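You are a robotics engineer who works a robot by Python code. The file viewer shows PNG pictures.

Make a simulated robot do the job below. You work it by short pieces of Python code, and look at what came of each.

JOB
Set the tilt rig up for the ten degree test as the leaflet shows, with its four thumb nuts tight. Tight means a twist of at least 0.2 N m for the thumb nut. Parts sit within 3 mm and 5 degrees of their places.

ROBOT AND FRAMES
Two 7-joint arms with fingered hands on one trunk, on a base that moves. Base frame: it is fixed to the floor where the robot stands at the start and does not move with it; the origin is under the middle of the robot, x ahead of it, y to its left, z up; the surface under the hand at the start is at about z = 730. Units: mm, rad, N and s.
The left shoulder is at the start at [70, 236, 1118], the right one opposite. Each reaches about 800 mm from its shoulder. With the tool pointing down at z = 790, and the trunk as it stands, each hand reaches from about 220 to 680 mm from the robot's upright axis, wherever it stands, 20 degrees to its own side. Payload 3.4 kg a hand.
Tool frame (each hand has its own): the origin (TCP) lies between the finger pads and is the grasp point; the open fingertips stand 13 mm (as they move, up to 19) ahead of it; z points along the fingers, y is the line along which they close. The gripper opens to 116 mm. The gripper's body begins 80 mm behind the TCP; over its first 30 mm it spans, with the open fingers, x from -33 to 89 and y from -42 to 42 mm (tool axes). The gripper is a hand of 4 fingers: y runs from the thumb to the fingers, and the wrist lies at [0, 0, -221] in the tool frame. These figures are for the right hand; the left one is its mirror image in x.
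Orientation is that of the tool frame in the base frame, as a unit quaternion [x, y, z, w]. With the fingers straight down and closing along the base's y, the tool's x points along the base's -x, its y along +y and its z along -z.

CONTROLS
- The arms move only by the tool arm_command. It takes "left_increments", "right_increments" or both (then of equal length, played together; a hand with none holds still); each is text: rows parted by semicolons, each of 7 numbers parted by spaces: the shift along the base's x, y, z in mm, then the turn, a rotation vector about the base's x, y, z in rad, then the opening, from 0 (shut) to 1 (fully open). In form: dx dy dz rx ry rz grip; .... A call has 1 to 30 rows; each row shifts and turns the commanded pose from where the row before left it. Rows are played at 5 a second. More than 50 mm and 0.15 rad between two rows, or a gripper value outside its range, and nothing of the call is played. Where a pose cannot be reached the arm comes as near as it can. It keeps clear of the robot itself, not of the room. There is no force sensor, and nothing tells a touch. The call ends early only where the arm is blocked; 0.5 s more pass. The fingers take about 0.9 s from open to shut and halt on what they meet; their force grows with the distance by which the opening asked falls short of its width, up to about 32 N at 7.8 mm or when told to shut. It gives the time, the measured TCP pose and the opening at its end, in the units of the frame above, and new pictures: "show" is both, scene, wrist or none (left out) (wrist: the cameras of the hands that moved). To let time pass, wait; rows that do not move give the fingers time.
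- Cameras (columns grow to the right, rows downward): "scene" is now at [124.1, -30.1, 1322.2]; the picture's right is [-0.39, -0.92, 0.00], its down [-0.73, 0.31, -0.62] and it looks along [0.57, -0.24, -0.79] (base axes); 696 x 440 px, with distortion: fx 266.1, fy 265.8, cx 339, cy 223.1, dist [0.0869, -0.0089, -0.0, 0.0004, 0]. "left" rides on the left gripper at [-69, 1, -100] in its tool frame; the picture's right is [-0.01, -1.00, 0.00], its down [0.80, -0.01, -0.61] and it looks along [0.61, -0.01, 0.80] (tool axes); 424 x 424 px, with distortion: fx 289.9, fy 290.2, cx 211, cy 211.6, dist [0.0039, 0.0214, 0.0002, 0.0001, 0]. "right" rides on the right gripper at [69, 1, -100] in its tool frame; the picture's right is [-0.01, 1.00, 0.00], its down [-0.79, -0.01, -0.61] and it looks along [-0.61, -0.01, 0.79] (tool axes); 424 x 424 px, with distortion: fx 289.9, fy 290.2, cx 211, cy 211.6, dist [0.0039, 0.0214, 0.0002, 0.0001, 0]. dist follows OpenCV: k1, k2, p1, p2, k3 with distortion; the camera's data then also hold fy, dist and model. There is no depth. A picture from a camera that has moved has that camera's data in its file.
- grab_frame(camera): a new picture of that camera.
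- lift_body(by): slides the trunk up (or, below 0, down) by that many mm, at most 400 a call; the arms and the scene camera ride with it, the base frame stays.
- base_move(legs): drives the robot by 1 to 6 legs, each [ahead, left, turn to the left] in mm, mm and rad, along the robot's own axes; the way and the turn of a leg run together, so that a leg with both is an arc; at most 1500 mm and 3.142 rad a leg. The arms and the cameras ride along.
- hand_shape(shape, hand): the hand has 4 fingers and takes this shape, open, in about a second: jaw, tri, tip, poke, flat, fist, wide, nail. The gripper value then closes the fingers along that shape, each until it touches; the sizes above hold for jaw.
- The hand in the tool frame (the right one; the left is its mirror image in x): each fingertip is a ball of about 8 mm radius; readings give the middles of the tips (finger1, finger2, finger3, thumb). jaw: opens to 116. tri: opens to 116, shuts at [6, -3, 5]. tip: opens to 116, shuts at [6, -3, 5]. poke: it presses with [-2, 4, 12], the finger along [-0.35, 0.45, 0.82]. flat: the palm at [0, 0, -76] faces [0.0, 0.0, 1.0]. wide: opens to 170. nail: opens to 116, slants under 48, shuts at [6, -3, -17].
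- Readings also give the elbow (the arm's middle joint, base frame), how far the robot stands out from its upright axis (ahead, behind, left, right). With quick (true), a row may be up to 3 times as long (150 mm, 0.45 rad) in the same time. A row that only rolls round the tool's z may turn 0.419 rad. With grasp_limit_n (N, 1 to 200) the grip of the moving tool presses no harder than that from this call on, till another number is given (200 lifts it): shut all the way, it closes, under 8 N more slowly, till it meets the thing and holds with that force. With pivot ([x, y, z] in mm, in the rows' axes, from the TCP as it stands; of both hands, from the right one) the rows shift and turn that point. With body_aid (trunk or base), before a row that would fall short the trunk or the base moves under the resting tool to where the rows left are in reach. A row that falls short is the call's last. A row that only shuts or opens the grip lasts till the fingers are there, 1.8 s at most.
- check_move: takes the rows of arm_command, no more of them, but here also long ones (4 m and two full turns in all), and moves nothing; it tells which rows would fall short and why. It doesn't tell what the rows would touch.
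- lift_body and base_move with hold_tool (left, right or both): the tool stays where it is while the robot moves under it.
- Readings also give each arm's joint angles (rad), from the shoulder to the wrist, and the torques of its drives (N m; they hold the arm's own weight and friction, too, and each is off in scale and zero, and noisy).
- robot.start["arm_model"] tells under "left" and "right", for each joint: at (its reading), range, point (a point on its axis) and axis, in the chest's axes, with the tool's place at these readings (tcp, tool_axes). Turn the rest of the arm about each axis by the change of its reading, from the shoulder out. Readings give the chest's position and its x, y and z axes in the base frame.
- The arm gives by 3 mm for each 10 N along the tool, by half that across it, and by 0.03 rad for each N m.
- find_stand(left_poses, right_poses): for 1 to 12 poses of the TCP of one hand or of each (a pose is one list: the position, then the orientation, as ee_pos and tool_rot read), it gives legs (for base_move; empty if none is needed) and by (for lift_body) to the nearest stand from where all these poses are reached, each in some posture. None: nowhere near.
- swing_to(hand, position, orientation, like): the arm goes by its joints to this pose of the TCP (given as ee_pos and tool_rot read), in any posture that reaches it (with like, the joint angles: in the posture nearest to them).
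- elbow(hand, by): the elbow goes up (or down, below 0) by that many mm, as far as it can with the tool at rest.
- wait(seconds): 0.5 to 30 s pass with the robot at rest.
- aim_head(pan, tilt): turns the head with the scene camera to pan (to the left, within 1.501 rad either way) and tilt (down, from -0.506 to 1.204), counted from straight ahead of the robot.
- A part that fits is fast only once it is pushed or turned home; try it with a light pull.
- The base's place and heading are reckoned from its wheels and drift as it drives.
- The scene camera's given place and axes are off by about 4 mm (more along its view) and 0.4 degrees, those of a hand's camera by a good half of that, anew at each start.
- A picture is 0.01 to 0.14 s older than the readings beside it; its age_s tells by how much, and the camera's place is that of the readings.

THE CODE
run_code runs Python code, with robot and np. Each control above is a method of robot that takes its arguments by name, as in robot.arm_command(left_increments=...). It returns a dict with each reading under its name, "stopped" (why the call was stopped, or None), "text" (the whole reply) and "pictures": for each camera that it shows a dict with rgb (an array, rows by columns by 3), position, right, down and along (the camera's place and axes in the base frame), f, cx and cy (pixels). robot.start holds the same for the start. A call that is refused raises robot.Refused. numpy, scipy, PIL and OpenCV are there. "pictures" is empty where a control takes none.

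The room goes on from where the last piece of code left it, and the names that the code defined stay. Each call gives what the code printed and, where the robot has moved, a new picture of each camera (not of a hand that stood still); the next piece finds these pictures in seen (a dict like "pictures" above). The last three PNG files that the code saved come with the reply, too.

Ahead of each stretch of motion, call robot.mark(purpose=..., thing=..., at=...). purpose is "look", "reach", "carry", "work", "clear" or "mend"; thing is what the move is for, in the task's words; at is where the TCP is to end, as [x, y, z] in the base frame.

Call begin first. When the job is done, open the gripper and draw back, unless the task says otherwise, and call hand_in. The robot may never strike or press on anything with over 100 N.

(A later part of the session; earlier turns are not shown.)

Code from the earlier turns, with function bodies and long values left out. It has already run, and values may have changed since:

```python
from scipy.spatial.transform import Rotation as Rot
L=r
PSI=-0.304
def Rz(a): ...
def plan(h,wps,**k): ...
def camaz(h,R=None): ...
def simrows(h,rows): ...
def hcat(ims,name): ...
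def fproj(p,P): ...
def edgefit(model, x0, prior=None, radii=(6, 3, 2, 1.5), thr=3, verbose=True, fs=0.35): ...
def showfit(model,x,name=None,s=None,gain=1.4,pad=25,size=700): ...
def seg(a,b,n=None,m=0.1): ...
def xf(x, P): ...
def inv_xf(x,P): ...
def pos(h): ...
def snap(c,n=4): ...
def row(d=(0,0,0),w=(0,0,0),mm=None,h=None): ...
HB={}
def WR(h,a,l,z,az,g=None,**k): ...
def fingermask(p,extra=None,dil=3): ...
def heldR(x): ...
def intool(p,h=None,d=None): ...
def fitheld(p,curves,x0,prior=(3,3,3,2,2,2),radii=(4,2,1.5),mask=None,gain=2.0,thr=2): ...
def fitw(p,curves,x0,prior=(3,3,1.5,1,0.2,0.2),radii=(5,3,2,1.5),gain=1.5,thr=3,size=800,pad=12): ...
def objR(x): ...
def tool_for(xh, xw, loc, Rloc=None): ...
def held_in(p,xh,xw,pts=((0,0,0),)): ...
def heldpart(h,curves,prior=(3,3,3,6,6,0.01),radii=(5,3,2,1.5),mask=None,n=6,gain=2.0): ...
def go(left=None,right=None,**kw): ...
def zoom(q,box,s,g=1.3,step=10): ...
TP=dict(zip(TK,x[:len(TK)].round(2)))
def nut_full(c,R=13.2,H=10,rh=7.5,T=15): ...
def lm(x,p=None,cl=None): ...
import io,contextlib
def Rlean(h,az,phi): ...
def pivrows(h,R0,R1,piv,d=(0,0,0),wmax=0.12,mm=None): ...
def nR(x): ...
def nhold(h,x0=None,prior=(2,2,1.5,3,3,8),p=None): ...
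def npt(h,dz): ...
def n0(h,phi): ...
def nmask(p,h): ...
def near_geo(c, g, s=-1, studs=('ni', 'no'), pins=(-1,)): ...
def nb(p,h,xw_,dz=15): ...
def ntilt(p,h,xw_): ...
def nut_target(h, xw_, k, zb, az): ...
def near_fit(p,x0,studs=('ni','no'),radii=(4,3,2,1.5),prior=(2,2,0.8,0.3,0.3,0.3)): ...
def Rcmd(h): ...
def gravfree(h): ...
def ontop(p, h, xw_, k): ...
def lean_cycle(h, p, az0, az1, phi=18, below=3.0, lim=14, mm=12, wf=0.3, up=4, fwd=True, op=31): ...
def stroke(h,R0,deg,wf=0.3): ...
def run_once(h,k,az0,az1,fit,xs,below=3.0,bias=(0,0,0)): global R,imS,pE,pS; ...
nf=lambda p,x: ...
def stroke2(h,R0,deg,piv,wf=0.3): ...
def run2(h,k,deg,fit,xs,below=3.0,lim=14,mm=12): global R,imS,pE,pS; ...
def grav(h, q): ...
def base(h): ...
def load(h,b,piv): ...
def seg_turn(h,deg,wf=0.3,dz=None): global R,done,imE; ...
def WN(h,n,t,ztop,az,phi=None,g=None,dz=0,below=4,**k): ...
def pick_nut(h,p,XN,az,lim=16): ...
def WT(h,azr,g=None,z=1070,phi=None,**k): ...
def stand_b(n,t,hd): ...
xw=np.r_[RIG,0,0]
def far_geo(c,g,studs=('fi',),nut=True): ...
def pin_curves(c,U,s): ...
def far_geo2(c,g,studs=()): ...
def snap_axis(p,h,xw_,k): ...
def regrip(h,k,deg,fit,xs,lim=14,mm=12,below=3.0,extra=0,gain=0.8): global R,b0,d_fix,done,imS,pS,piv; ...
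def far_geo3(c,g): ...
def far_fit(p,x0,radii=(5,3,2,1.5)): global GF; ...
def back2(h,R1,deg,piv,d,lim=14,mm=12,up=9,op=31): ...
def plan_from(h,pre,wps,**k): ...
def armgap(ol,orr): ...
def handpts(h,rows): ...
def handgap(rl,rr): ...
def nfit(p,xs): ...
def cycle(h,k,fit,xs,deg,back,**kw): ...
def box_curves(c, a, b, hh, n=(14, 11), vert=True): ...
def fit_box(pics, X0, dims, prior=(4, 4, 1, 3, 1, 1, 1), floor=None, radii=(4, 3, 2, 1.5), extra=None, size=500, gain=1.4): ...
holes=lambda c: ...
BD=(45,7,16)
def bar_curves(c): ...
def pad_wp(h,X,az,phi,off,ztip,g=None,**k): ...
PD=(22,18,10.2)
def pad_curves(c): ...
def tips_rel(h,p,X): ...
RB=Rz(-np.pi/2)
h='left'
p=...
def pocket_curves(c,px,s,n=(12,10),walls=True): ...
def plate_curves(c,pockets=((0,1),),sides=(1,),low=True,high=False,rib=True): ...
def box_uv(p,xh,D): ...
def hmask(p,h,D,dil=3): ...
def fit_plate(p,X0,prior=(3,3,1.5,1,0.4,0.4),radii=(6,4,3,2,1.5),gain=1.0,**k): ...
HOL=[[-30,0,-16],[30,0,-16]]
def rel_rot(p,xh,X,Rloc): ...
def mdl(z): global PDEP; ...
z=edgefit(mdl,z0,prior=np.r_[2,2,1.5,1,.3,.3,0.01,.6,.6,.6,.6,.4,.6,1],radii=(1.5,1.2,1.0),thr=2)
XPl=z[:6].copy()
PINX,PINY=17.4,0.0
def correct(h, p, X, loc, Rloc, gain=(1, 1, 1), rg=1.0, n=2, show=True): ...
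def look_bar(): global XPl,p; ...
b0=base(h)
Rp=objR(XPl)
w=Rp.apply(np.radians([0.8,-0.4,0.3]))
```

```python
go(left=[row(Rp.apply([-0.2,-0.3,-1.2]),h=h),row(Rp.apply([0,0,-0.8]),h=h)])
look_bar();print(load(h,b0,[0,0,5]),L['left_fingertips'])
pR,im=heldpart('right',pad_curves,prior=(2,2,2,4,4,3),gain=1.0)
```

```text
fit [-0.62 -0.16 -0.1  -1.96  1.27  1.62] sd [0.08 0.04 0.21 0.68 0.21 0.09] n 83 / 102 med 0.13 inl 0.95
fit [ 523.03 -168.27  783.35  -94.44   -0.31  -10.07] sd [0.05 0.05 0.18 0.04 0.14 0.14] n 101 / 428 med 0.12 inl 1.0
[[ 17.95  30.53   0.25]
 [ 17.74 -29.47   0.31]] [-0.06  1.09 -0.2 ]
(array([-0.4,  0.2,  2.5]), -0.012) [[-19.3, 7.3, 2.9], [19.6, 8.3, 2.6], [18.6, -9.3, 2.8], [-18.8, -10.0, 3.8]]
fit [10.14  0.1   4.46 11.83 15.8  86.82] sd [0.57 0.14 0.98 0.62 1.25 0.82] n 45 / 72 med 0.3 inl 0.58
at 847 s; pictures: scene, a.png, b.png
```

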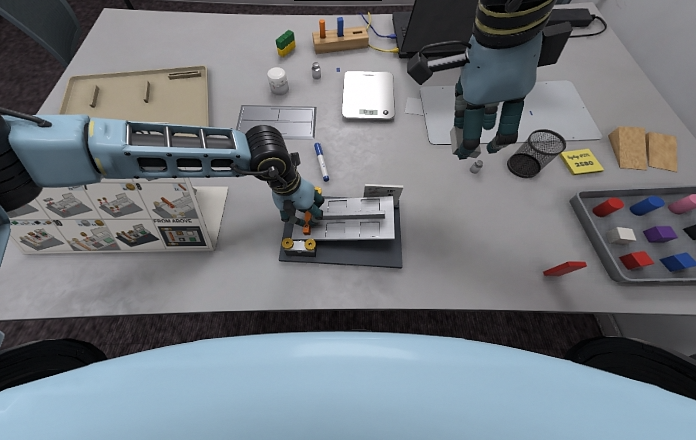

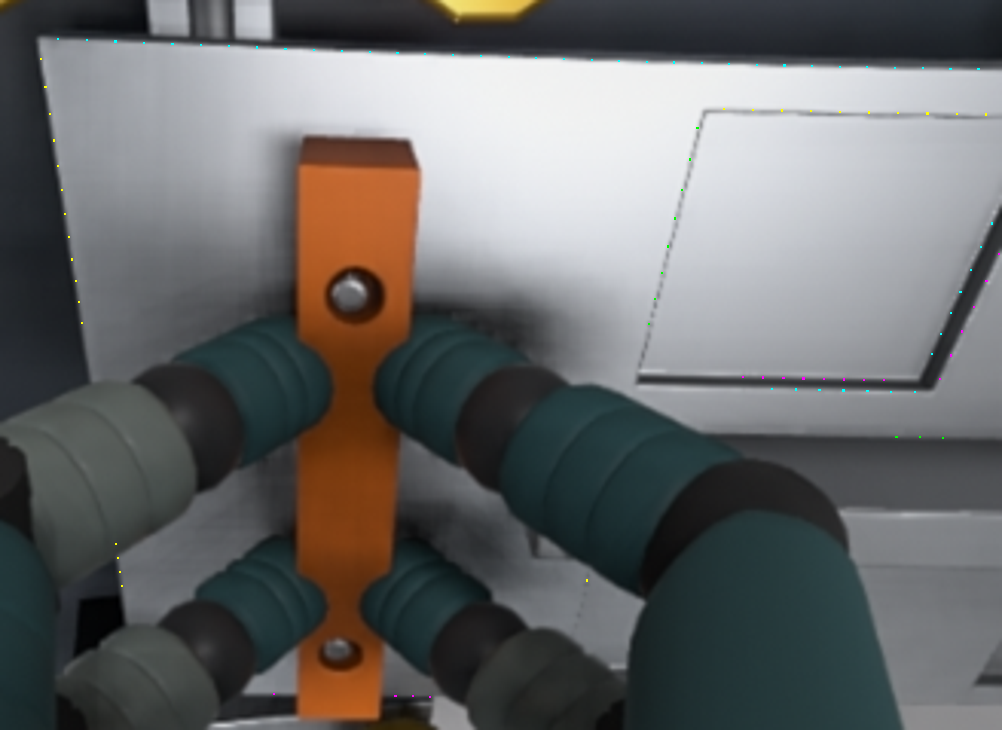

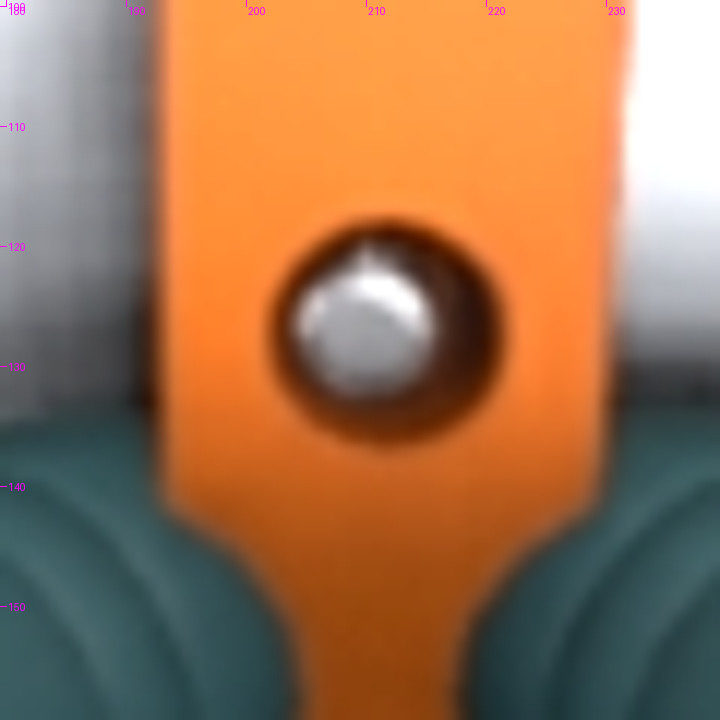

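```python
HB['right']=np.array([10.27,-0.01,5.5,12.66,11.75,89.1])
pR,im=heldpart('right',pad_curves,prior=(1,1,1,3,3,2),gain=1.5,radii=(3,2,1.5),n=10);im.save('a.png');print(L['right_fingertips'],L['right_finger_gap'])
```

```text
fit [10.71  0.08  4.92  7.23 10.79 87.71] sd [0.2  0.1  0.49 0.78 1.09 0.55] n 34 / 72 med 0.22 inl 0.76
[[19.7, 25.7, 4.8], [-19.0, 21.0, 3.8], [-19.9, -21.1, 4.6], [18.2, -26.4, 3.9]] 33.4
at 847 s; pictures: a.png
```

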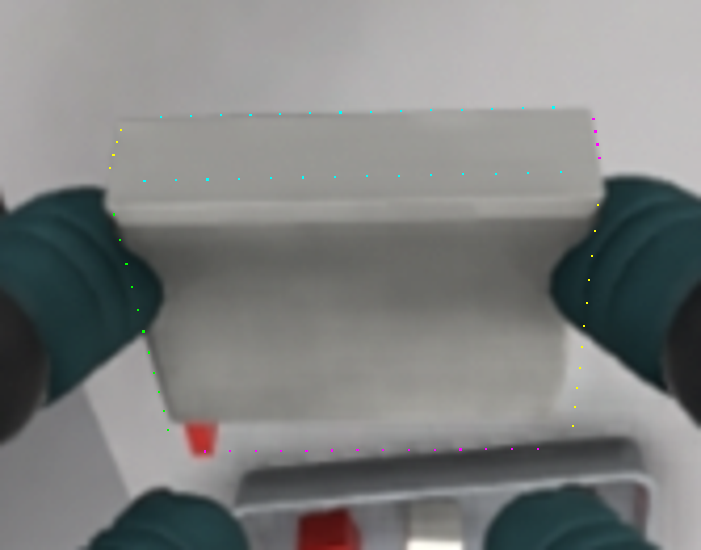

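```python
def pad_hb(x,y,z,pitch,roll=0,yaw=0,h='right'):
    s=1 if h=='right' else -1
    Rm=Rot.from_rotvec([0,np.radians(pitch)*s,0])*Rot.from_rotvec([np.radians(roll),0,0])*Rz(np.radians(90*s+yaw))
    return np.r_[x,y,z,np.degrees(Rm.as_rotvec())]
def pad_ang(xh,h='right'):
    s=1 if h=='right' else -1
    e=(Rot.from_rotvec(np.radians(xh[3:6]))*Rz(np.radians(-90*s))).as_euler('YXZ',degrees=True);return (e*[s,1,1]).round(2)
print(pad_ang(np.array([10.27,-0.01,5.5,12.66,11.75,89.1])),pad_hb(10.27,0,5.5,15.5))
best=None
for pit in(18,21,24,27):
    HB['right']=pad_hb(10.3,-0.1,5.5+9*np.radians(pit-15.5),pit)
    pR,im=heldpart('right',pad_curves,prior=(1,1,1.5,3,3,2),gain=1.5,radii=(3,2,1.5),n=10);print(pad_ang(HB['right']))
    if pit==24: im.save('a.png');keep=HB['right'].copy()
HB['right']=keep
```

```text
[15.56  0.61 -0.21] [10.27  0.    5.5  12.17 12.17 89.4 ]
fit [10.56 -0.16  6.3  18.13 17.02 88.14] sd [0.18 0.08 0.35 0.49 0.5  0.32] n 52 / 72 med 0.26 inl 0.75
[22.43  0.8  -0.46]
fit [10.55 -0.14  6.32 18.19 17.   88.16] sd [0.18 0.08 0.34 0.48 0.49 0.31] n 52 / 72 med 0.28 inl 0.71
[22.45  0.85 -0.42]
fit [10.55 -0.14  6.37 18.34 16.95 88.16] sd [0.17 0.08 0.33 0.47 0.49 0.3 ] n 49 / 72 med 0.24 inl 0.76
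[22.52  0.98 -0.39]
fit [10.57 -0.16  6.3  18.2  17.08 88.11] sd [0.18 0.08 0.35 0.49 0.5  0.32] n 51 / 72 med 0.26 inl 0.71
[22.52  0.82 -0.47]
at 847 s; pictures: a.png
```

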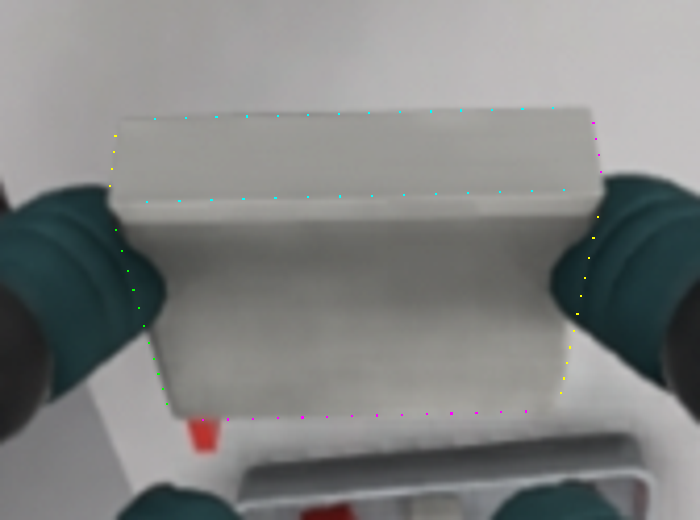

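```python
Rx=lambda d:Rot.from_rotvec([np.radians(d),0,0])
XP=np.r_[XPl[:4],0,-10];XP[:3]=[522.8,-168.0,782.8];up=objR(XP).apply([0,0,1])
pl=pos('left')
rl=plan_from('left',[row(up*0.3,mm=16,h='left'),row(up*1.0,mm=28,h='left')],[dict(p=pl+up*45),WR('left',400,240,1070,-10,60)])
RW=Rx(-3)*Rz(np.pi);LW=np.array([TP['p2']-0.3,TP['py'],10+24.])
P,Rt=tool_for(HB['right'],XP,LW,RW)
Rm=Rlean('right',130,18)
rr=plan('right',[dict(p=(pos('right')+P+up*50)/2,R=Rm,n=4),dict(p=P+up*45,R=Rt),dict(p=P,R=Rt)])
rr=[row(h='right')]*3+rr
print(handgap(rl,rr));o=simrows('left',rl);o=simrows('right',rr);print(np.degrees(camaz('right',Rt)-PSI))
print([inv_xf(xw,a[0]).round() for a in handpts('right',rr)[-7:]])
```

```text
[258. 258. 253. 244. 239. 241. 248. 261. 276. 292. 297. 296. 291. 282. 275. 272. 272. 274.]
left rows 11 err 0.0/0.000 clr 92 q [ 1.94  1.12 -1.63  2.06 -1.3   1.73 -0.78] elb [ 315.  219. 1234.]
right rows 18 err 0.0/0.000 clr 307 q [ 1.82  0.25 -2.21  1.88 -1.86  1.15 -2.96] elb [ 435. -533. 1234.]
178.3160539522288
[array([ 96.,  24., 217.]), array([ 84.,  28., 203.]), array([ 73.,  31., 188.]), array([ 62.,  35., 173.]), array([ 54.,  38., 154.]), array([ 55.,  38., 126.]), array([ 58.,  38., 113.])]
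at 847 s; pictures: none, as the robot has not moved
```

```python
print(robot.start['arm_model']['right']['joints'][6] if isinstance(robot.start['arm_model']['right'],dict) and 'joints' in robot.start['arm_model']['right'] else '')
robot.mark(purpose='carry',thing='white pad',at=[float(v) for v in P-up*24])
go(left=rl,right=rr)
h='right';print(L['right_joint angles'],L['right_fingertips'])
p,im=heldpart(h,pad_curves,prior=(1,1,1.5,3,3,2),gain=1.2,radii=(3,2,1.5),n=8);print(pad_ang(HB[h]));im.save('b.png')
hmask(p,h,PD);XPr,im=fit_plate(p,XP,sides=(1,-1),pockets=((1,1),(1,-1),(0,1),(0,-1)),low=False,high=True);im.save('a.png')
print(held_in(p,HB[h],XPr)[0],rel_rot(p,HB[h],XPr,Rz(np.pi)),inv_xf(XPr,p['tp']+p['tR'].apply(np.array(L[h+'_fingertips']))).round(1))
```

```text
[1.799, 0.274, -2.166, 1.881, -1.871, 1.19, -2.979] [[19.7, 25.7, 4.8], [-18.7, 20.0, 3.9], [-19.9, -21.1, 4.6], [18.2, -25.6, 4.8]]
fit [11.99 -0.3   6.14 24.06 24.96 86.53] sd [0.22 0.11 0.39 0.47 0.51 0.32] n 38 / 72 med 0.09 inl 0.95
[31.36 -0.28 -1.12]
fit [ 521.59 -167.05  783.12  -94.48   -0.02  -10.26] sd [0.17 0.07 0.31 0.07 0.1  0.13] n 204 / 540 med 0.43 inl 0.62
[[165.19  32.72  33.48]] [-11.9    1.67   1.01] [[139.1  25.1  32.7]
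 [145.3  61.   46.2]
 [186.4  62.2  45.1]
 [190.4  26.3  32.1]]
at 852 s; pictures: scene, right, left, b.png, a.png
```

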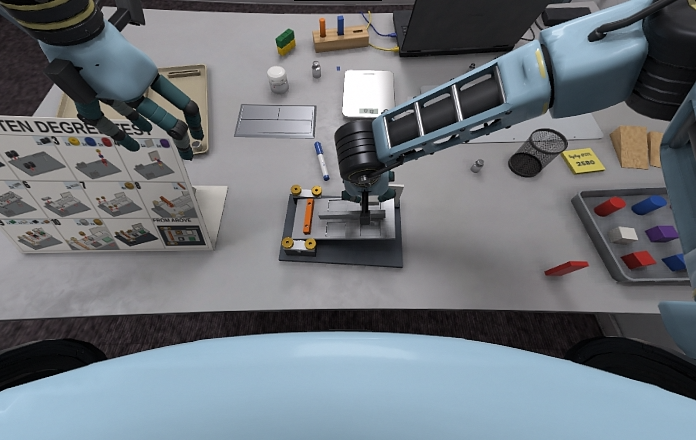

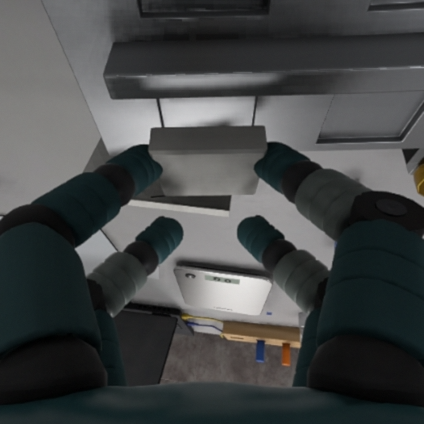

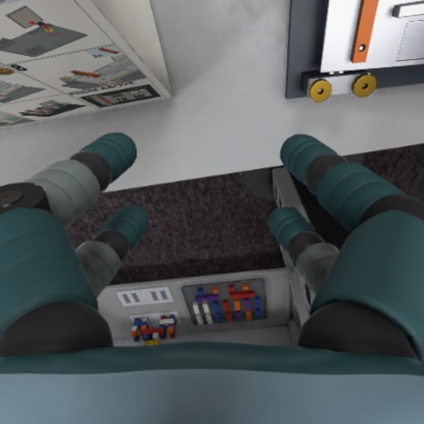

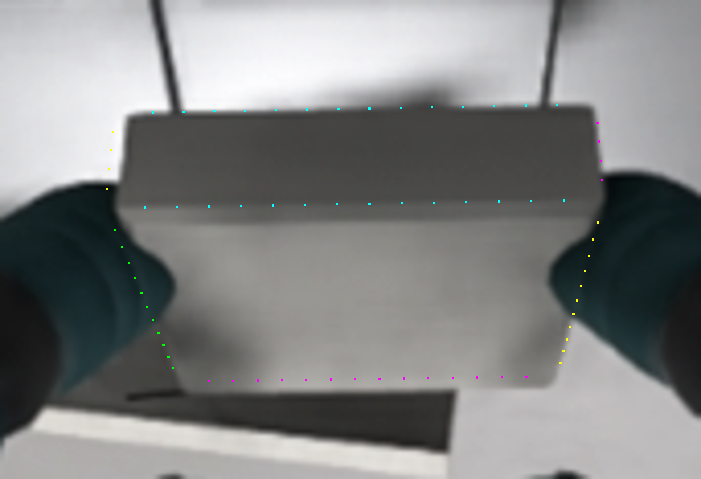

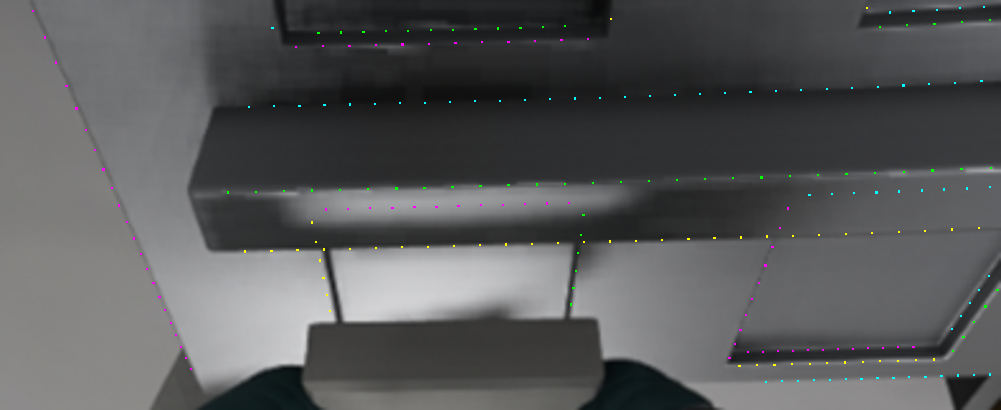

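```python
def fit_pad(h,p,pits=(-3,0,3),prior=(1,1,1.5,3,2,2),gain=1.3):
    best=None;x0=HB[h].copy();a0=pad_ang(x0,h);m=fingermask(p,dil=1)
    for dp in pits:
        x1=pad_hb(x0[0],x0[1],x0[2]+8*np.radians(dp),a0[0]+dp,0.5*a0[1],0.5*a0[2],h);f=io.StringIO()
        with contextlib.redirect_stdout(f): x,im=fitheld(p,pad_curves,x1,prior=prior,radii=(4,3,2,1.5),mask=m,gain=gain,thr=1.2)
        t=f.getvalue();s=-float(t.split('inl')[1])*float(t.split(' n ')[1].split('/')[0])
        if best is None or s<best[0]:best=(s,x,im,t)
    HB[h]=best[1];print('pad',best[1][:3].round(2),pad_ang(best[1],h),best[3].split(' n ')[1],end='');return best[2]
HB[h]=pad_hb(11.6,0.2,6.3,30);im=fit_pad(h,p);im.save('b.png')
def vis_rib(c,C):
    # points of the plate that the rib does not hide
    k=np.ones(len(C),bool)
    for s in(1,-1):
        f=(s*TP['rw']-c[1])/(C[:,1]-c[1]+1e-9);X=c+(C-c)*f[:,None]
        k&=~((f>0)&(f<0.985)&(X[:,2]<TP['rh']+1.2)&(X[:,0]>TP['r0']-1)&(X[:,0]<TP['r1']+1))
    return k
def plate_vis(c,**k):
    o=[]
    for C in plate_curves(c,**k):
        v=vis_rib(c,C) if C[0,2]<TP['rh']-1 else np.ones(len(C),bool)
        if v.sum()>=3:o.append(C[v])
    return o
def fit_plate(p,X0,prior=(3,3,1.5,1,0.4,0.4),radii=(6,4,3,2,1.5),gain=1.0,extra=None,**k):
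    c=inv_xf(X0,p['position']);cs=plate_vis(c,**k)+(extra(c) if extra else []);return fitw(p,lambda c:cs,X0,prior=prior,radii=radii,size=1000,gain=gain,thr=2)
hmask(p,h,PD);cc=inv_xf(XPr,p['position']);keys=['p2','x1','r1']
def mdl(z):
    for k,v in zip(keys,z[6:]):TP[k]=v
    cs=plate_curves(cc,sides=(1,),pockets=((1,1),(1,-1),(0,1),(0,-1)),low=False,high=True)+[seg([TP['r1'],-4.4,21.7],[TP['r1'],4.4,21.7],5,0.2)]
    return [(p,xf(z[:6],C),vis_rib(cc,C)|(C[:,2]>20)) for C in cs]
z=edgefit(mdl,np.r_[XPr,164.6,219,198.5],prior=np.r_[2,2,1.5,1,.4,.4,.7,.7,1],radii=(3,2,1.5,1.2),thr=2)
def m2(z):
    o=[]
    for q,C,k in mdl(z):
        uv=fproj(q,C);k=k&(uv>0).all(1)&(uv<423).all(1);ij=np.clip(uv.round().astype(int),0,423);o.append((q,C,k&~q['mask'][ij[:,1],ij[:,0]]))
    return o
showfit(m2,z,None,gain=1.2,size=1300,pad=8)[0].save('a.png');XPr=z[:6].copy()
CORN=[[i*22,j*18,-10.2] for j in(1,-1) for i in(1,-1)]
def report(h,p,X,Rl):
    print('top',held_in(p,HB[h],X)[0][0],'rot',rel_rot(p,HB[h],X,Rl));print('corners',held_in(p,HB[h],X,CORN)[0].round(1).tolist());print('tips',inv_xf(X,p['tp']+p['tR'].apply(np.array(L[h+'_fingertips']))).round(1).tolist())
report(h,p,XPr,Rz(np.pi))
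```

```text
pad [12.74  1.01  3.44] [29.49  0.44 -0.08] 50 / 72 med 0.11 inl 0.96
fit [ 521.05 -167.49  784.6   -94.44   -0.48   -9.9   163.84  218.16  198.27] sd [0.2  0.12 0.36 0.08 0.11 0.15 0.2  0.2  0.2 ] n 209 / 475 med 0.31 inl 0.68
top [163.01  31.09  35.68] rot [-9.61  0.49 -0.1 ]
corners [[140.9, 11.7, 28.8], [184.9, 11.6, 28.4], [140.9, 47.2, 22.8], [184.9, 47.1, 22.4]]
tips [[138.2, 25.1, 32.4], [144.3, 60.9, 46.2], [185.4, 62.1, 45.3], [189.5, 26.3, 32.1]]
at 852 s; pictures: b.png, a.png
```

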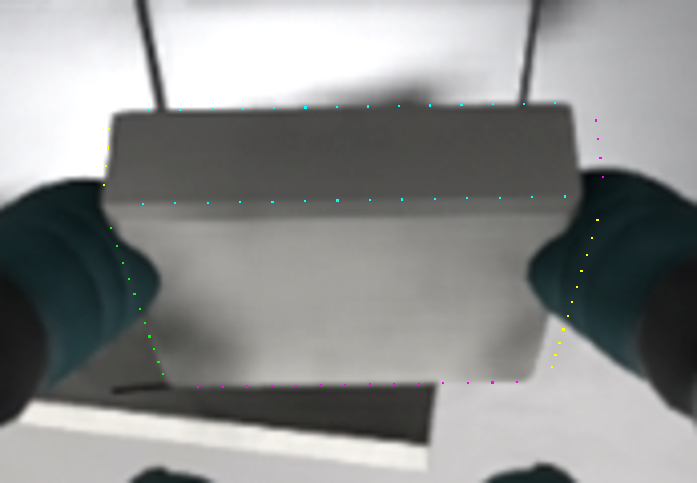

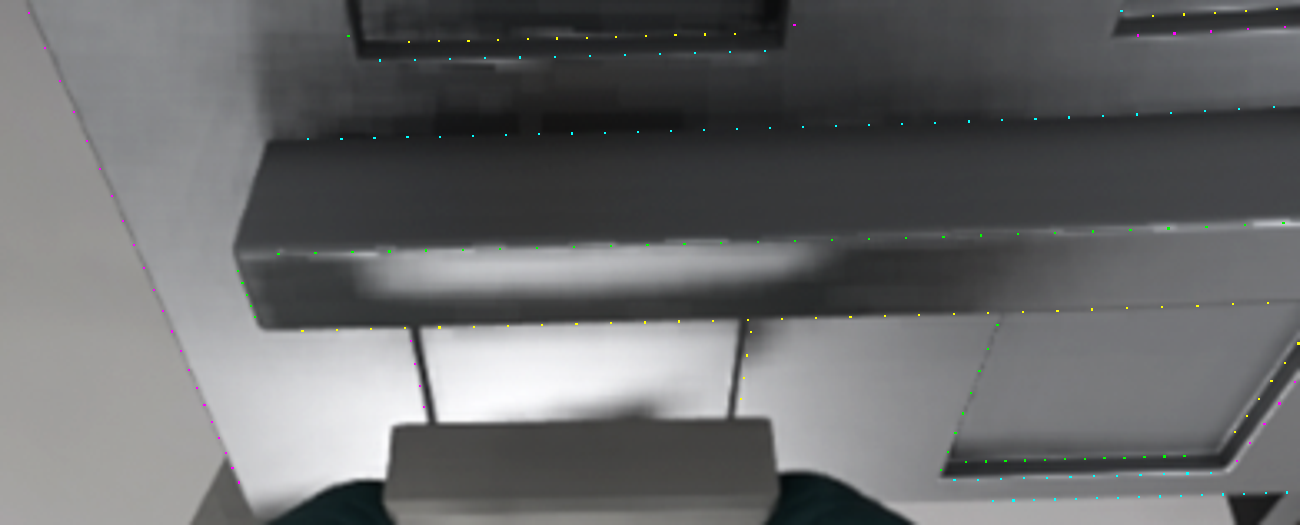

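```python
zoom(p,(140,115,280,205),10,1.6).save('a.png');zoom(pR,(140,115,280,215),10,1.5).save('b.png')
```

```text
at 852 s; pictures: a.png, b.png
```

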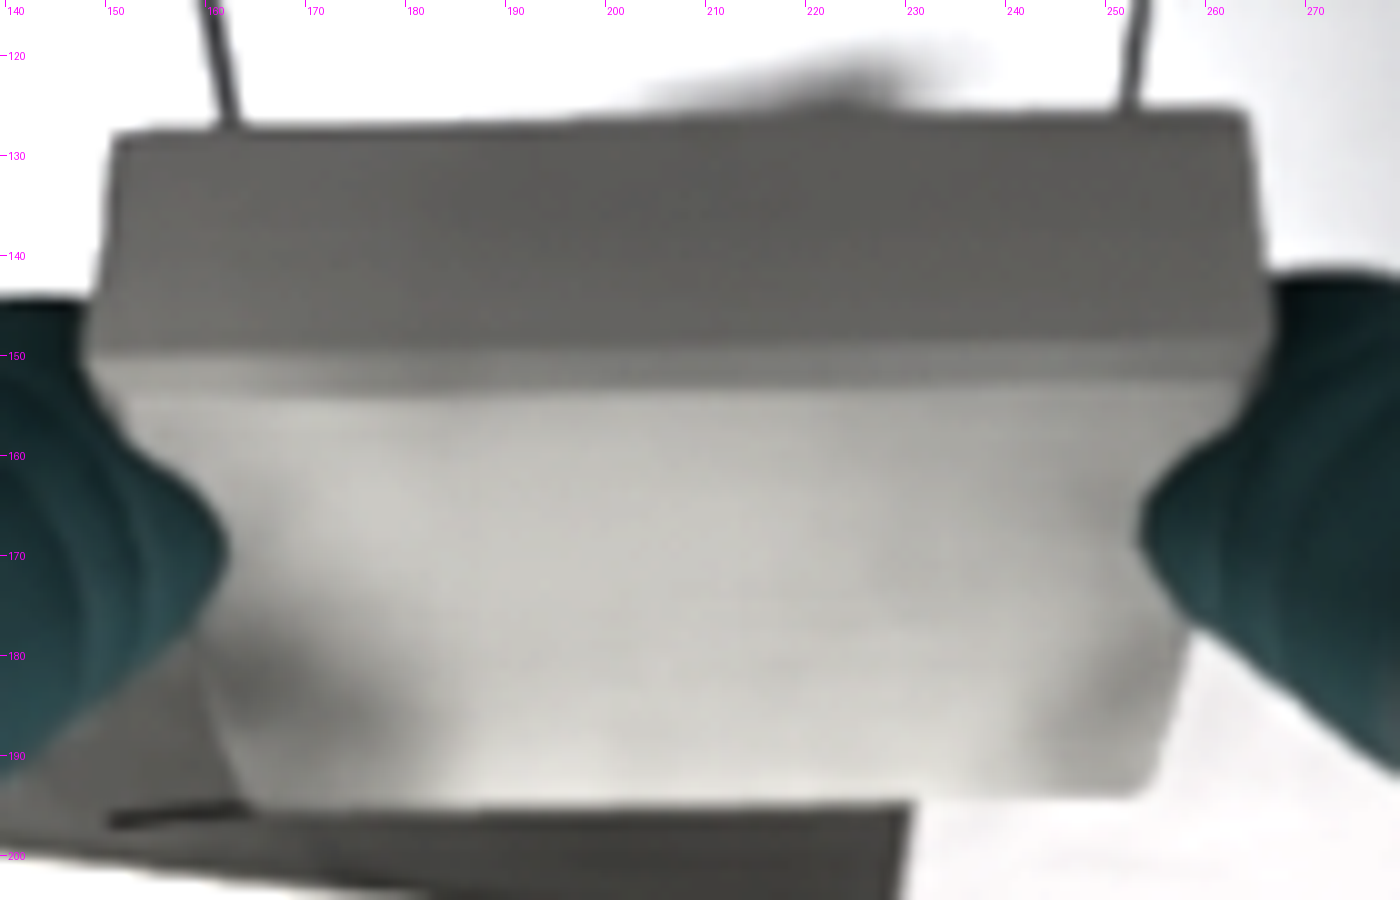

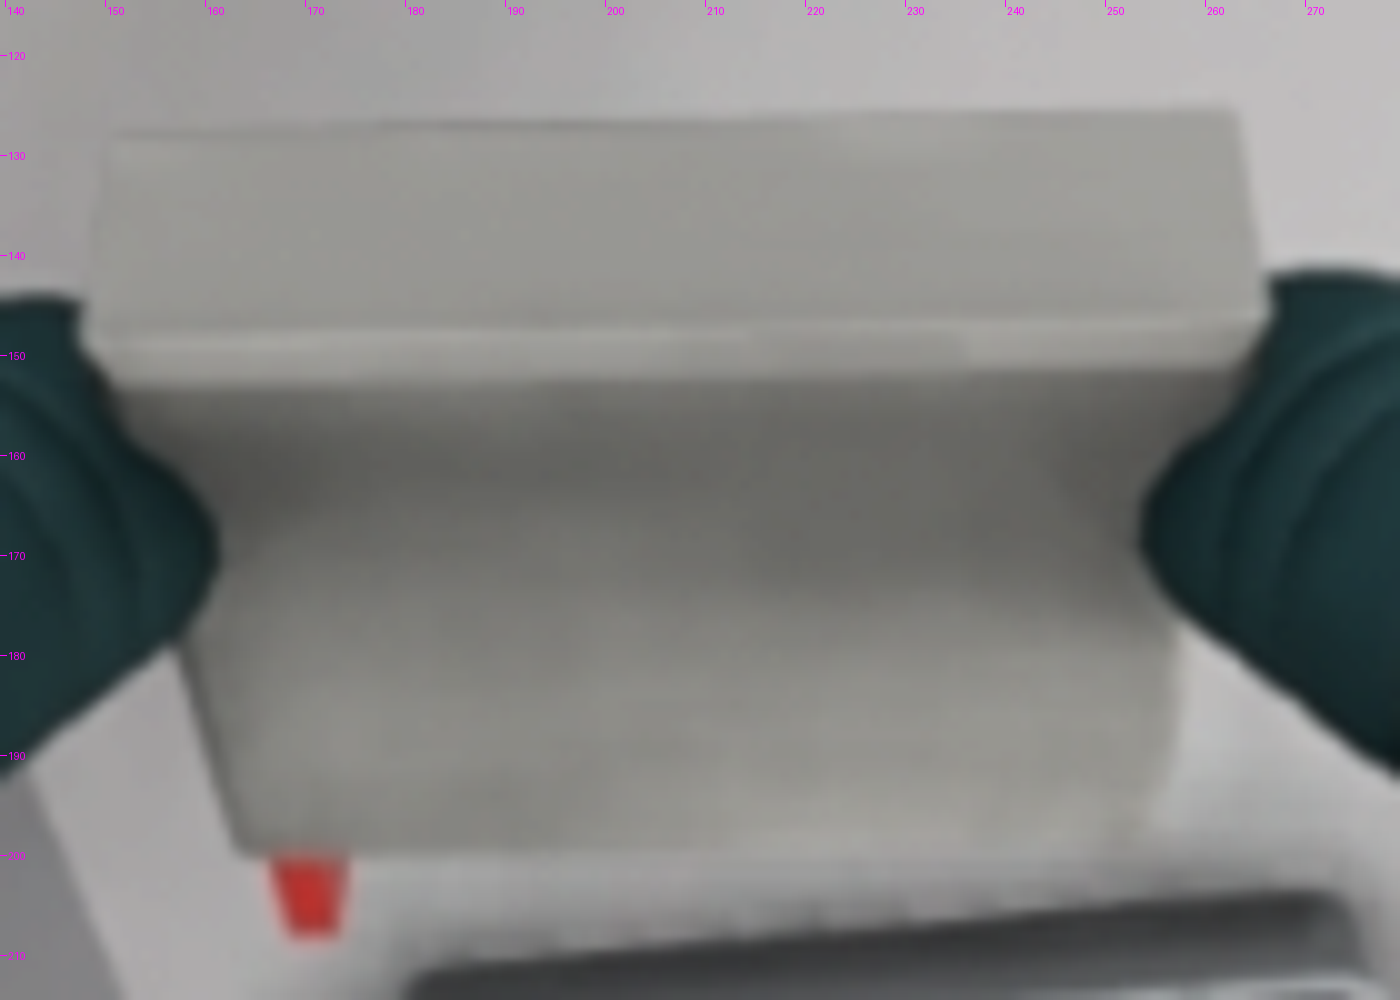

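```python
CH=dict(a=22.,b=18.,H=11.2,c=1.3)
def pad_curves(c):
    a,b,H,k=CH['a'],CH['b'],CH['H'],CH['c'];s=1 if c[1]>0 else -1
    out=[seg([-a,s*b,-H],[a,s*b,-H],12,0.06),seg([-a,s*b,-k],[a,s*b,-k],8,0.1),seg([-a+k,s*(b-k),0],[a-k,s*(b-k),0],6,0.12)]
    out.append(seg([-a+k,-s*(b-k),0],[a-k,-s*(b-k),0],12,0.06) if c[2]<abs(c[1])+b else seg([-a,-s*b,-k],[a,-s*b,-k],12,0.06))
    for i in(1,-1): out+=[seg([i*a,-b,-k],[i*a,b,-k],14,0.07),seg([i*a,s*b,-k],[i*a,s*b,-H],9,0.12)]
    return out
qs=[]
for q in(p,pR):
    t=intool(q);t['mask']=fingermask(q,dil=1);qs.append(t)
x1=pad_hb(11.0,0.3,5.6,29.5);x2=pad_hb(10.2,0,5.2,22.5)
def mdl(z):
    CH.update(b=z[12],H=z[13],c=z[14]);o=[]
    for q,x in zip(qs,(z[:6],z[6:12])):
        o+=[(q,C@heldR(x).T+x[:3]) for C in pad_curves(heldR(x).T@(q['position']-x[:3]))]
    return o
z=edgefit(mdl,np.r_[x1,x2,18,11.2,1.3],prior=np.r_[[1.5,1.5,2,3,3,2]*2,0.02,0.8,0.3],radii=(3,2,1.5,1.2),thr=1.0)
hcat(showfit(mdl,z,None,gain=1.5,size=900,pad=8),'a.png');print(CH,pad_ang(z[:6]),pad_ang(z[6:12]))
```

```text
fit [10.06  0.03  6.59 22.98 22.62 87.55  9.9  -0.21  5.42 18.48 17.96 88.4  18.   12.    1.25] sd [0.1  0.05 0.18 0.26 0.26 0.19 0.11 0.06 0.21 0.4  0.33 0.21 0.02 0.08 0.06] n 135 / 168 med 0.12 inl 0.92
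{'a': 22.0, 'b': np.float64(17.999488744105197), 'H': np.float64(11.99584940379334), 'c': np.float64(1.2476636577950495)} [29.11  0.3  -0.26] [23.24  0.38 -0.18]
at 852 s; pictures: a.png
```

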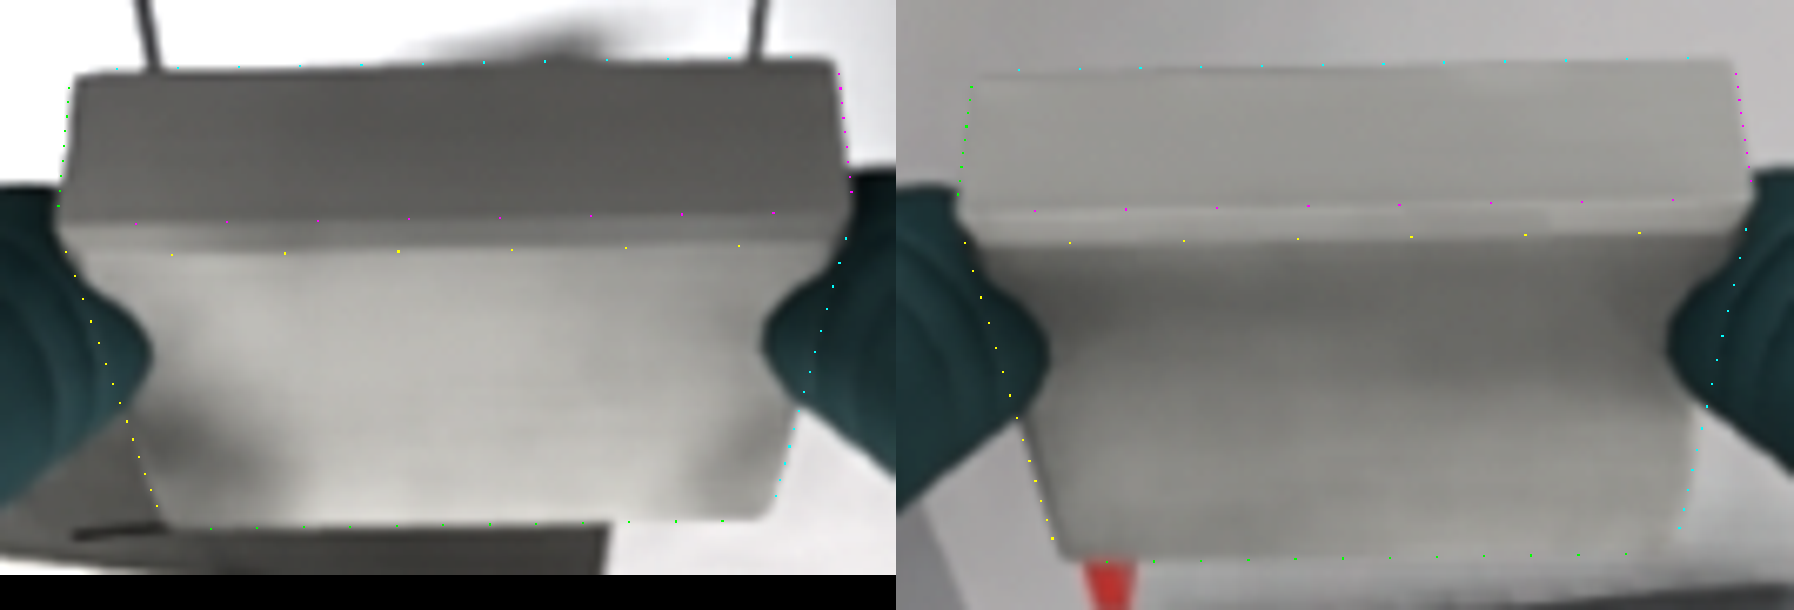

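```python
CH.update(b=18.,H=12.,c=1.25);PD=(22,18,12);HB[h]=z[:6].copy();CORN=[[i*22,j*18,-12] for j in(1,-1) for i in(1,-1)]
hmask(p,h,PD)
for p2,x1,pl_,pw_,dep in((164.6,219.3,23.0,19.0,4.0),(164.6,219.3,22.75,18.75,3.0),(164.1,218.5,22.75,18.75,3.0)):
    TP.update(p2=p2,x1=x1,r1=198.8,pl=pl_,pw=pw_);PDEP=dep
    X,im=fit_plate(p,XPr,sides=(1,),pockets=((1,1),(1,-1),(0,1),(0,-1)),low=False,high=True,radii=(3,2,1.5,1.2),gain=1.2);report(h,p,X,Rz(np.pi))
    if dep==3.0 and p2==164.6: im.save('a.png')
```

```text
fit [ 521.17 -167.22  783.94  -94.2    -0.09   -9.68] sd [0.17 0.06 0.28 0.07 0.09 0.12] n 204 / 435 med 0.38 inl 0.66
top [164.36  34.25  34.6 ] rot [-9.65  0.44 -0.15]
corners [[142.2, 14.6, 26.0], [186.2, 14.4, 25.6], [142.3, 50.1, 19.9], [186.3, 49.9, 19.6]]
tips [[138.6, 24.8, 33.4], [144.8, 60.6, 47.0], [185.9, 61.7, 46.2], [189.9, 25.8, 33.3]]
fit [ 521.88 -167.19  784.34  -94.57   -0.97   -9.59] sd [0.17 0.06 0.26 0.07 0.09 0.11] n 203 / 436 med 0.35 inl 0.67
top [164.15  33.81  35.03] rot [-8.72  0.32  0.13]
corners [[142.1, 14.2, 26.0], [186.1, 14.2, 25.8], [142.0, 49.7, 20.6], [186.0, 49.8, 20.3]]
tips [[138.4, 24.2, 33.6], [144.4, 59.9, 47.8], [185.5, 61.1, 47.1], [189.7, 25.5, 33.6]]
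fit [ 521.48 -167.54  784.67  -94.52   -0.89   -9.68] sd [0.18 0.07 0.28 0.07 0.09 0.12] n 201 / 436 med 0.36 inl 0.76
top [163.8   34.12  34.45] rot [-8.8   0.41  0.1 ]
corners [[141.8, 14.5, 25.5], [185.8, 14.5, 25.2], [141.7, 50.1, 20.0], [185.7, 50.1, 19.7]]
tips [[138.1, 24.6, 33.1], [144.1, 60.2, 47.2], [185.2, 61.4, 46.5], [189.4, 25.8, 33.0]]
at 852 s; pictures: a.png
```

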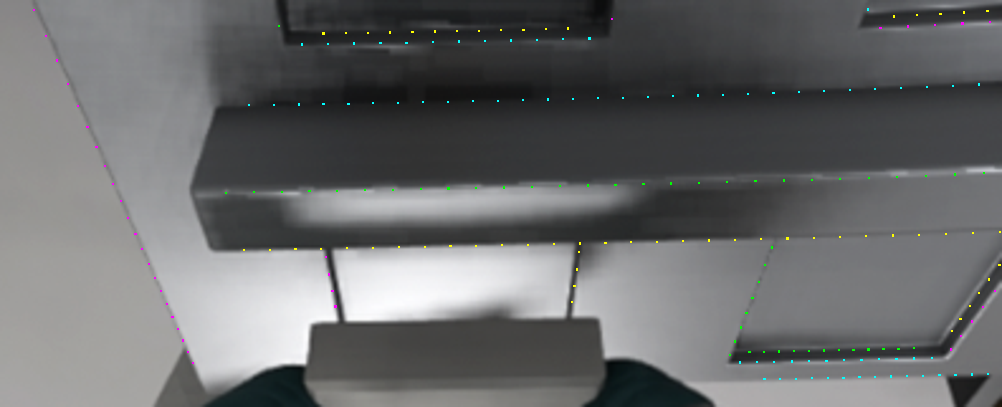

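```python
TP.update(p2=164.5,x1=219.0,r1=198.6,pl=22.9,pw=18.9);PDEP=3.5
XPr,im=fit_plate(p,XPr,sides=(1,),pockets=((1,1),(1,-1),(0,1),(0,-1)),low=False,high=True,radii=(3,2,1.5,1.2),gain=1.2,prior=(3,3,1.5,1,0.15,0.15));report(h,p,XPr,Rz(np.pi))
C=held_in(p,HB[h],XPr,CORN)[0];e=C[2:].mean(0);d=np.array([164.5,48.9,2.5])-e;print(d)
Rp=objR(XPr);b0=base(h)
go(right=[row(Rp.apply(d*0.6),h=h),row(Rp.apply(d*0.4),h=h)])
def look_pad(h,X,Rl,**k):
    p=snap(h,8);im=fit_pad(h,p,pits=(0,2.5));im.save('b.png');hmask(p,h,PD)
    X,im=fit_plate(p,X,radii=(4,3,2,1.5,1.2),gain=1.2,prior=(3,3,1.5,1,0.15,0.15),**k);im.save('a.png');report(h,p,X,Rl);return p,X
KW=dict(sides=(1,),pockets=((1,1),(1,-1),(0,1),(0,-1)),low=False,high=True)
p,XPr=look_pad(h,np.r_[XPr[:4],0,-10],Rz(np.pi),**KW);print(load(h,b0,[10,0,10]))
```

```text
fit [ 521.65 -167.15  783.82  -94.55   -0.62   -9.95] sd [0.16 0.06 0.24 0.07 0.08 0.1 ] n 204 / 435 med 0.35 inl 0.66
top [164.47  34.28  34.3 ] rot [-9.06  0.67  0.17]
corners [[142.4, 14.6, 25.5], [186.4, 14.7, 25.0], [142.3, 50.1, 19.9], [186.3, 50.2, 19.4]]
tips [[138.7, 24.7, 33.1], [144.8, 60.4, 47.0], [185.9, 61.7, 46.1], [190.0, 25.9, 32.8]]
[  0.24  -1.26 -17.12]
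pad [10.05 -0.01  6.67] [29.67  0.87 -0.15] 52 / 84 med 0.17 inl 0.87
fit [ 522.37 -168.3   782.69  -94.76   -0.16  -10.11] sd [0.18 0.08 0.23 0.07 0.1  0.09] n 146 / 430 med 0.43 inl 0.66
top [165.28  33.07  16.62] rot [-10.06   0.28   0.27]
corners [[143.3, 13.2, 8.1], [187.3, 13.3, 7.8], [143.1, 48.6, 1.8], [187.1, 48.8, 1.5]]
tips [[139.5, 23.4, 15.7], [148.1, 59.5, 30.6], [182.5, 59.4, 29.0], [190.5, 24.7, 15.0]]
(array([-0.3,  0.4,  2.5]), -0.043)
at 853 s; pictures: scene, right, b.png, a.png
```

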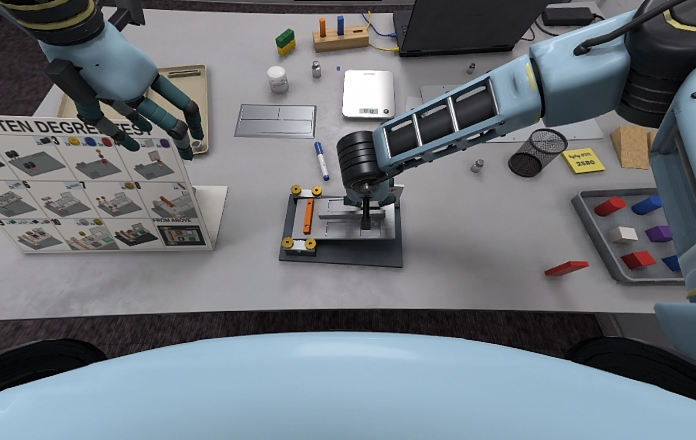

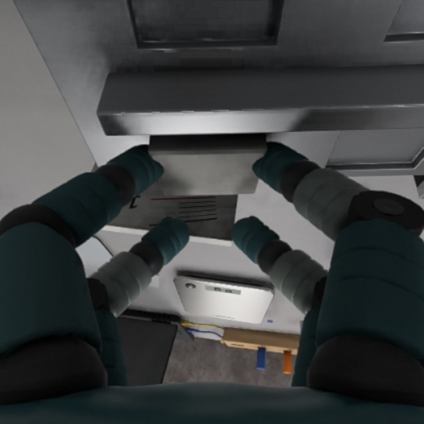

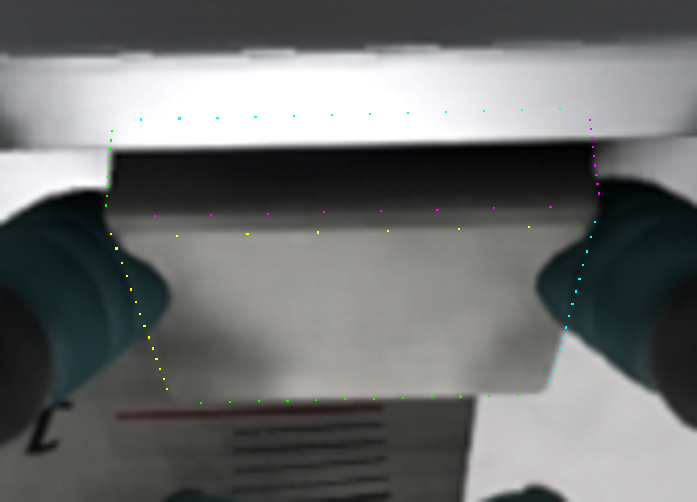

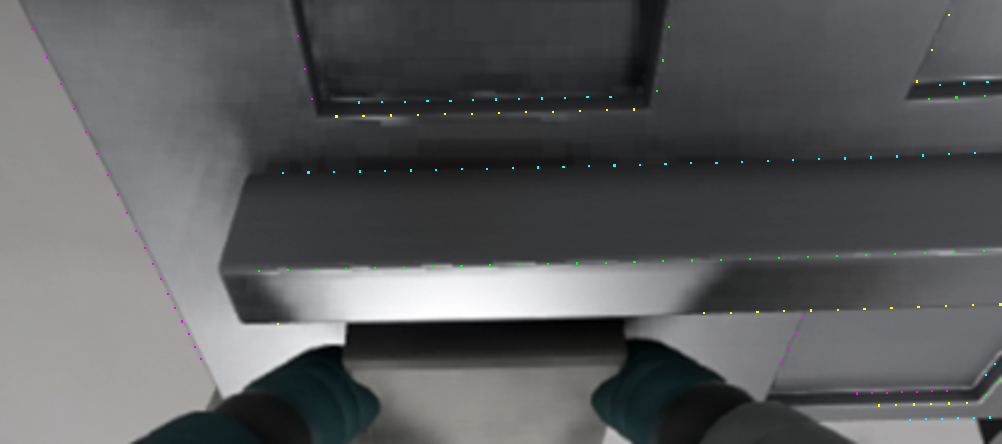

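```python
Rp=objR(XPr);b0=base(h)
go(right=[row(Rp.apply([-0.6,0.1,-1.2]),h=h),row(Rp.apply([0,0,-2.2]),h=h),row(Rp.apply([0,0,-2.0]),h=h)])
p,XPr=look_pad(h,np.r_[XPr[:4],0,-10],Rz(np.pi),**KW);print(load(h,b0,[10,0,10]))
```

```text
pad [10.37 -0.25  6.02] [27.67  0.17 -0.42] 54 / 84 med 0.15 inl 0.8
fit [ 521.84 -167.42  783.53  -94.35    0.02   -9.96] sd [0.19 0.06 0.21 0.07 0.09 0.07] n 123 / 425 med 0.31 inl 0.64
top [164.24  31.55  12.11] rot [-8.26  0.77  0.12]
corners [[142.1, 12.0, 3.1], [186.1, 12.0, 2.5], [142.0, 47.6, -2.1], [186.0, 47.7, -2.6]]
tips [[138.2, 22.5, 10.6], [143.2, 59.1, 23.8], [185.6, 58.8, 23.7], [190.1, 24.2, 9.7]]
(array([ 1.1,  0.1, -0.1]), 0.022)
at 854 s; pictures: scene, right, b.png, a.png
```

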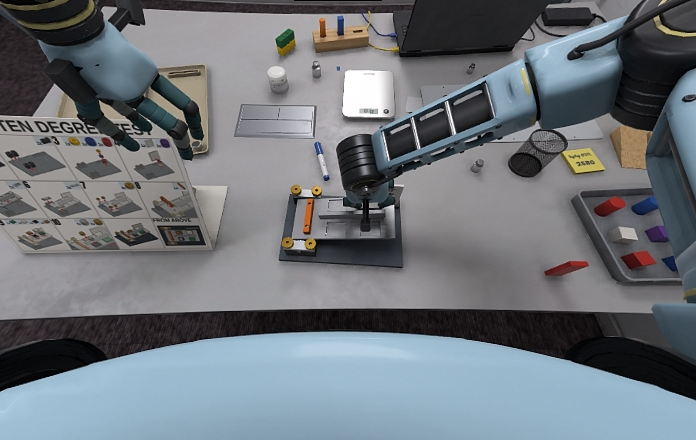

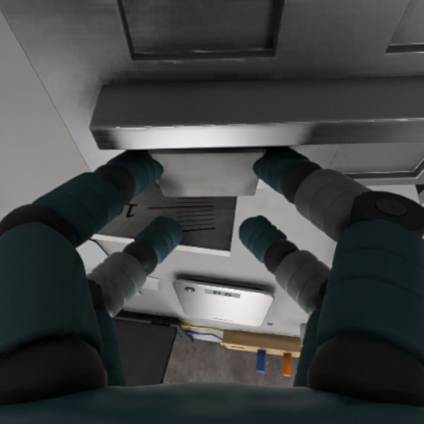

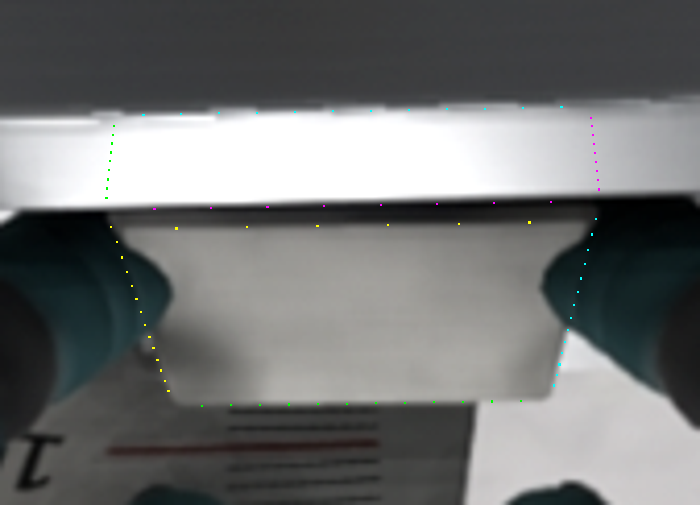

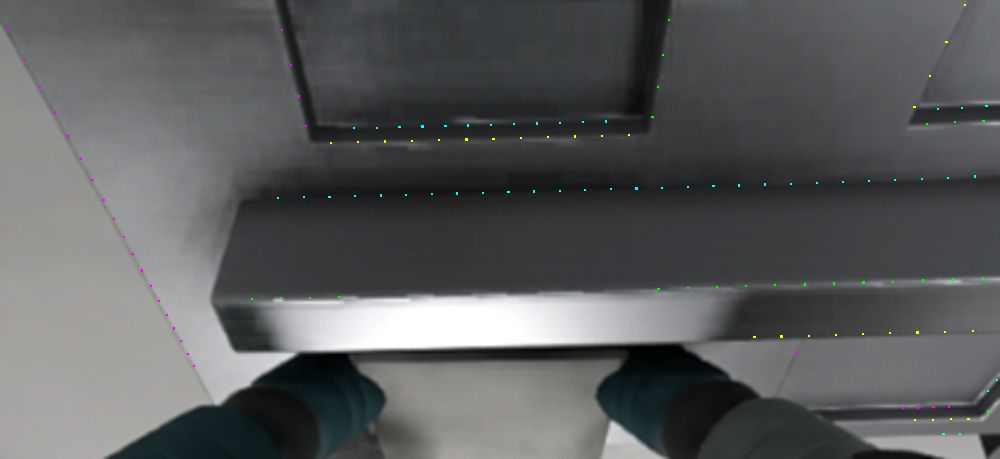

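```python
Rp=objR(XPr)
go(right=[row(Rp.apply([0.2,1.2,-0.6]),h=h),row(Rp.apply([0,0,-1.5]),h=h)])
pc_full=pad_curves
def pad_curves_top(c):
    o=pc_full(c);return [o[2],o[3],o[4][:11] if c[1]>0 else o[4][3:],o[6][:11] if c[1]>0 else o[6][3:]]
pad_curves=pad_curves_top
p,XPr=look_pad(h,np.r_[XPr[:4],0,-10],Rz(np.pi),**KW);print(load(h,b0,[10,0,10]));pad_curves=pc_full
```

```text
pad [10.21 -0.21  5.84] [27.53  0.83 -0.28] 28 / 40 med 0.09 inl 1.0
fit [ 521.69 -168.17  783.2   -94.43   -0.03  -10.14] sd [0.19 0.06 0.23 0.07 0.09 0.08] n 125 / 425 med 0.34 inl 0.66
top [163.96  33.32  11.17] rot [-8.11  0.18  0.18]
corners [[142.0, 13.7, 1.9], [186.0, 13.9, 1.8], [141.9, 49.4, -3.2], [185.9, 49.5, -3.3]]
tips [[139.0, 24.7, 9.4], [146.3, 59.9, 23.5], [182.1, 60.0, 22.8], [188.6, 24.9, 10.0]]
(array([ 2.8, -0.4,  4.3]), 0.03)
at 855 s; pictures: scene, b.png, a.png
```

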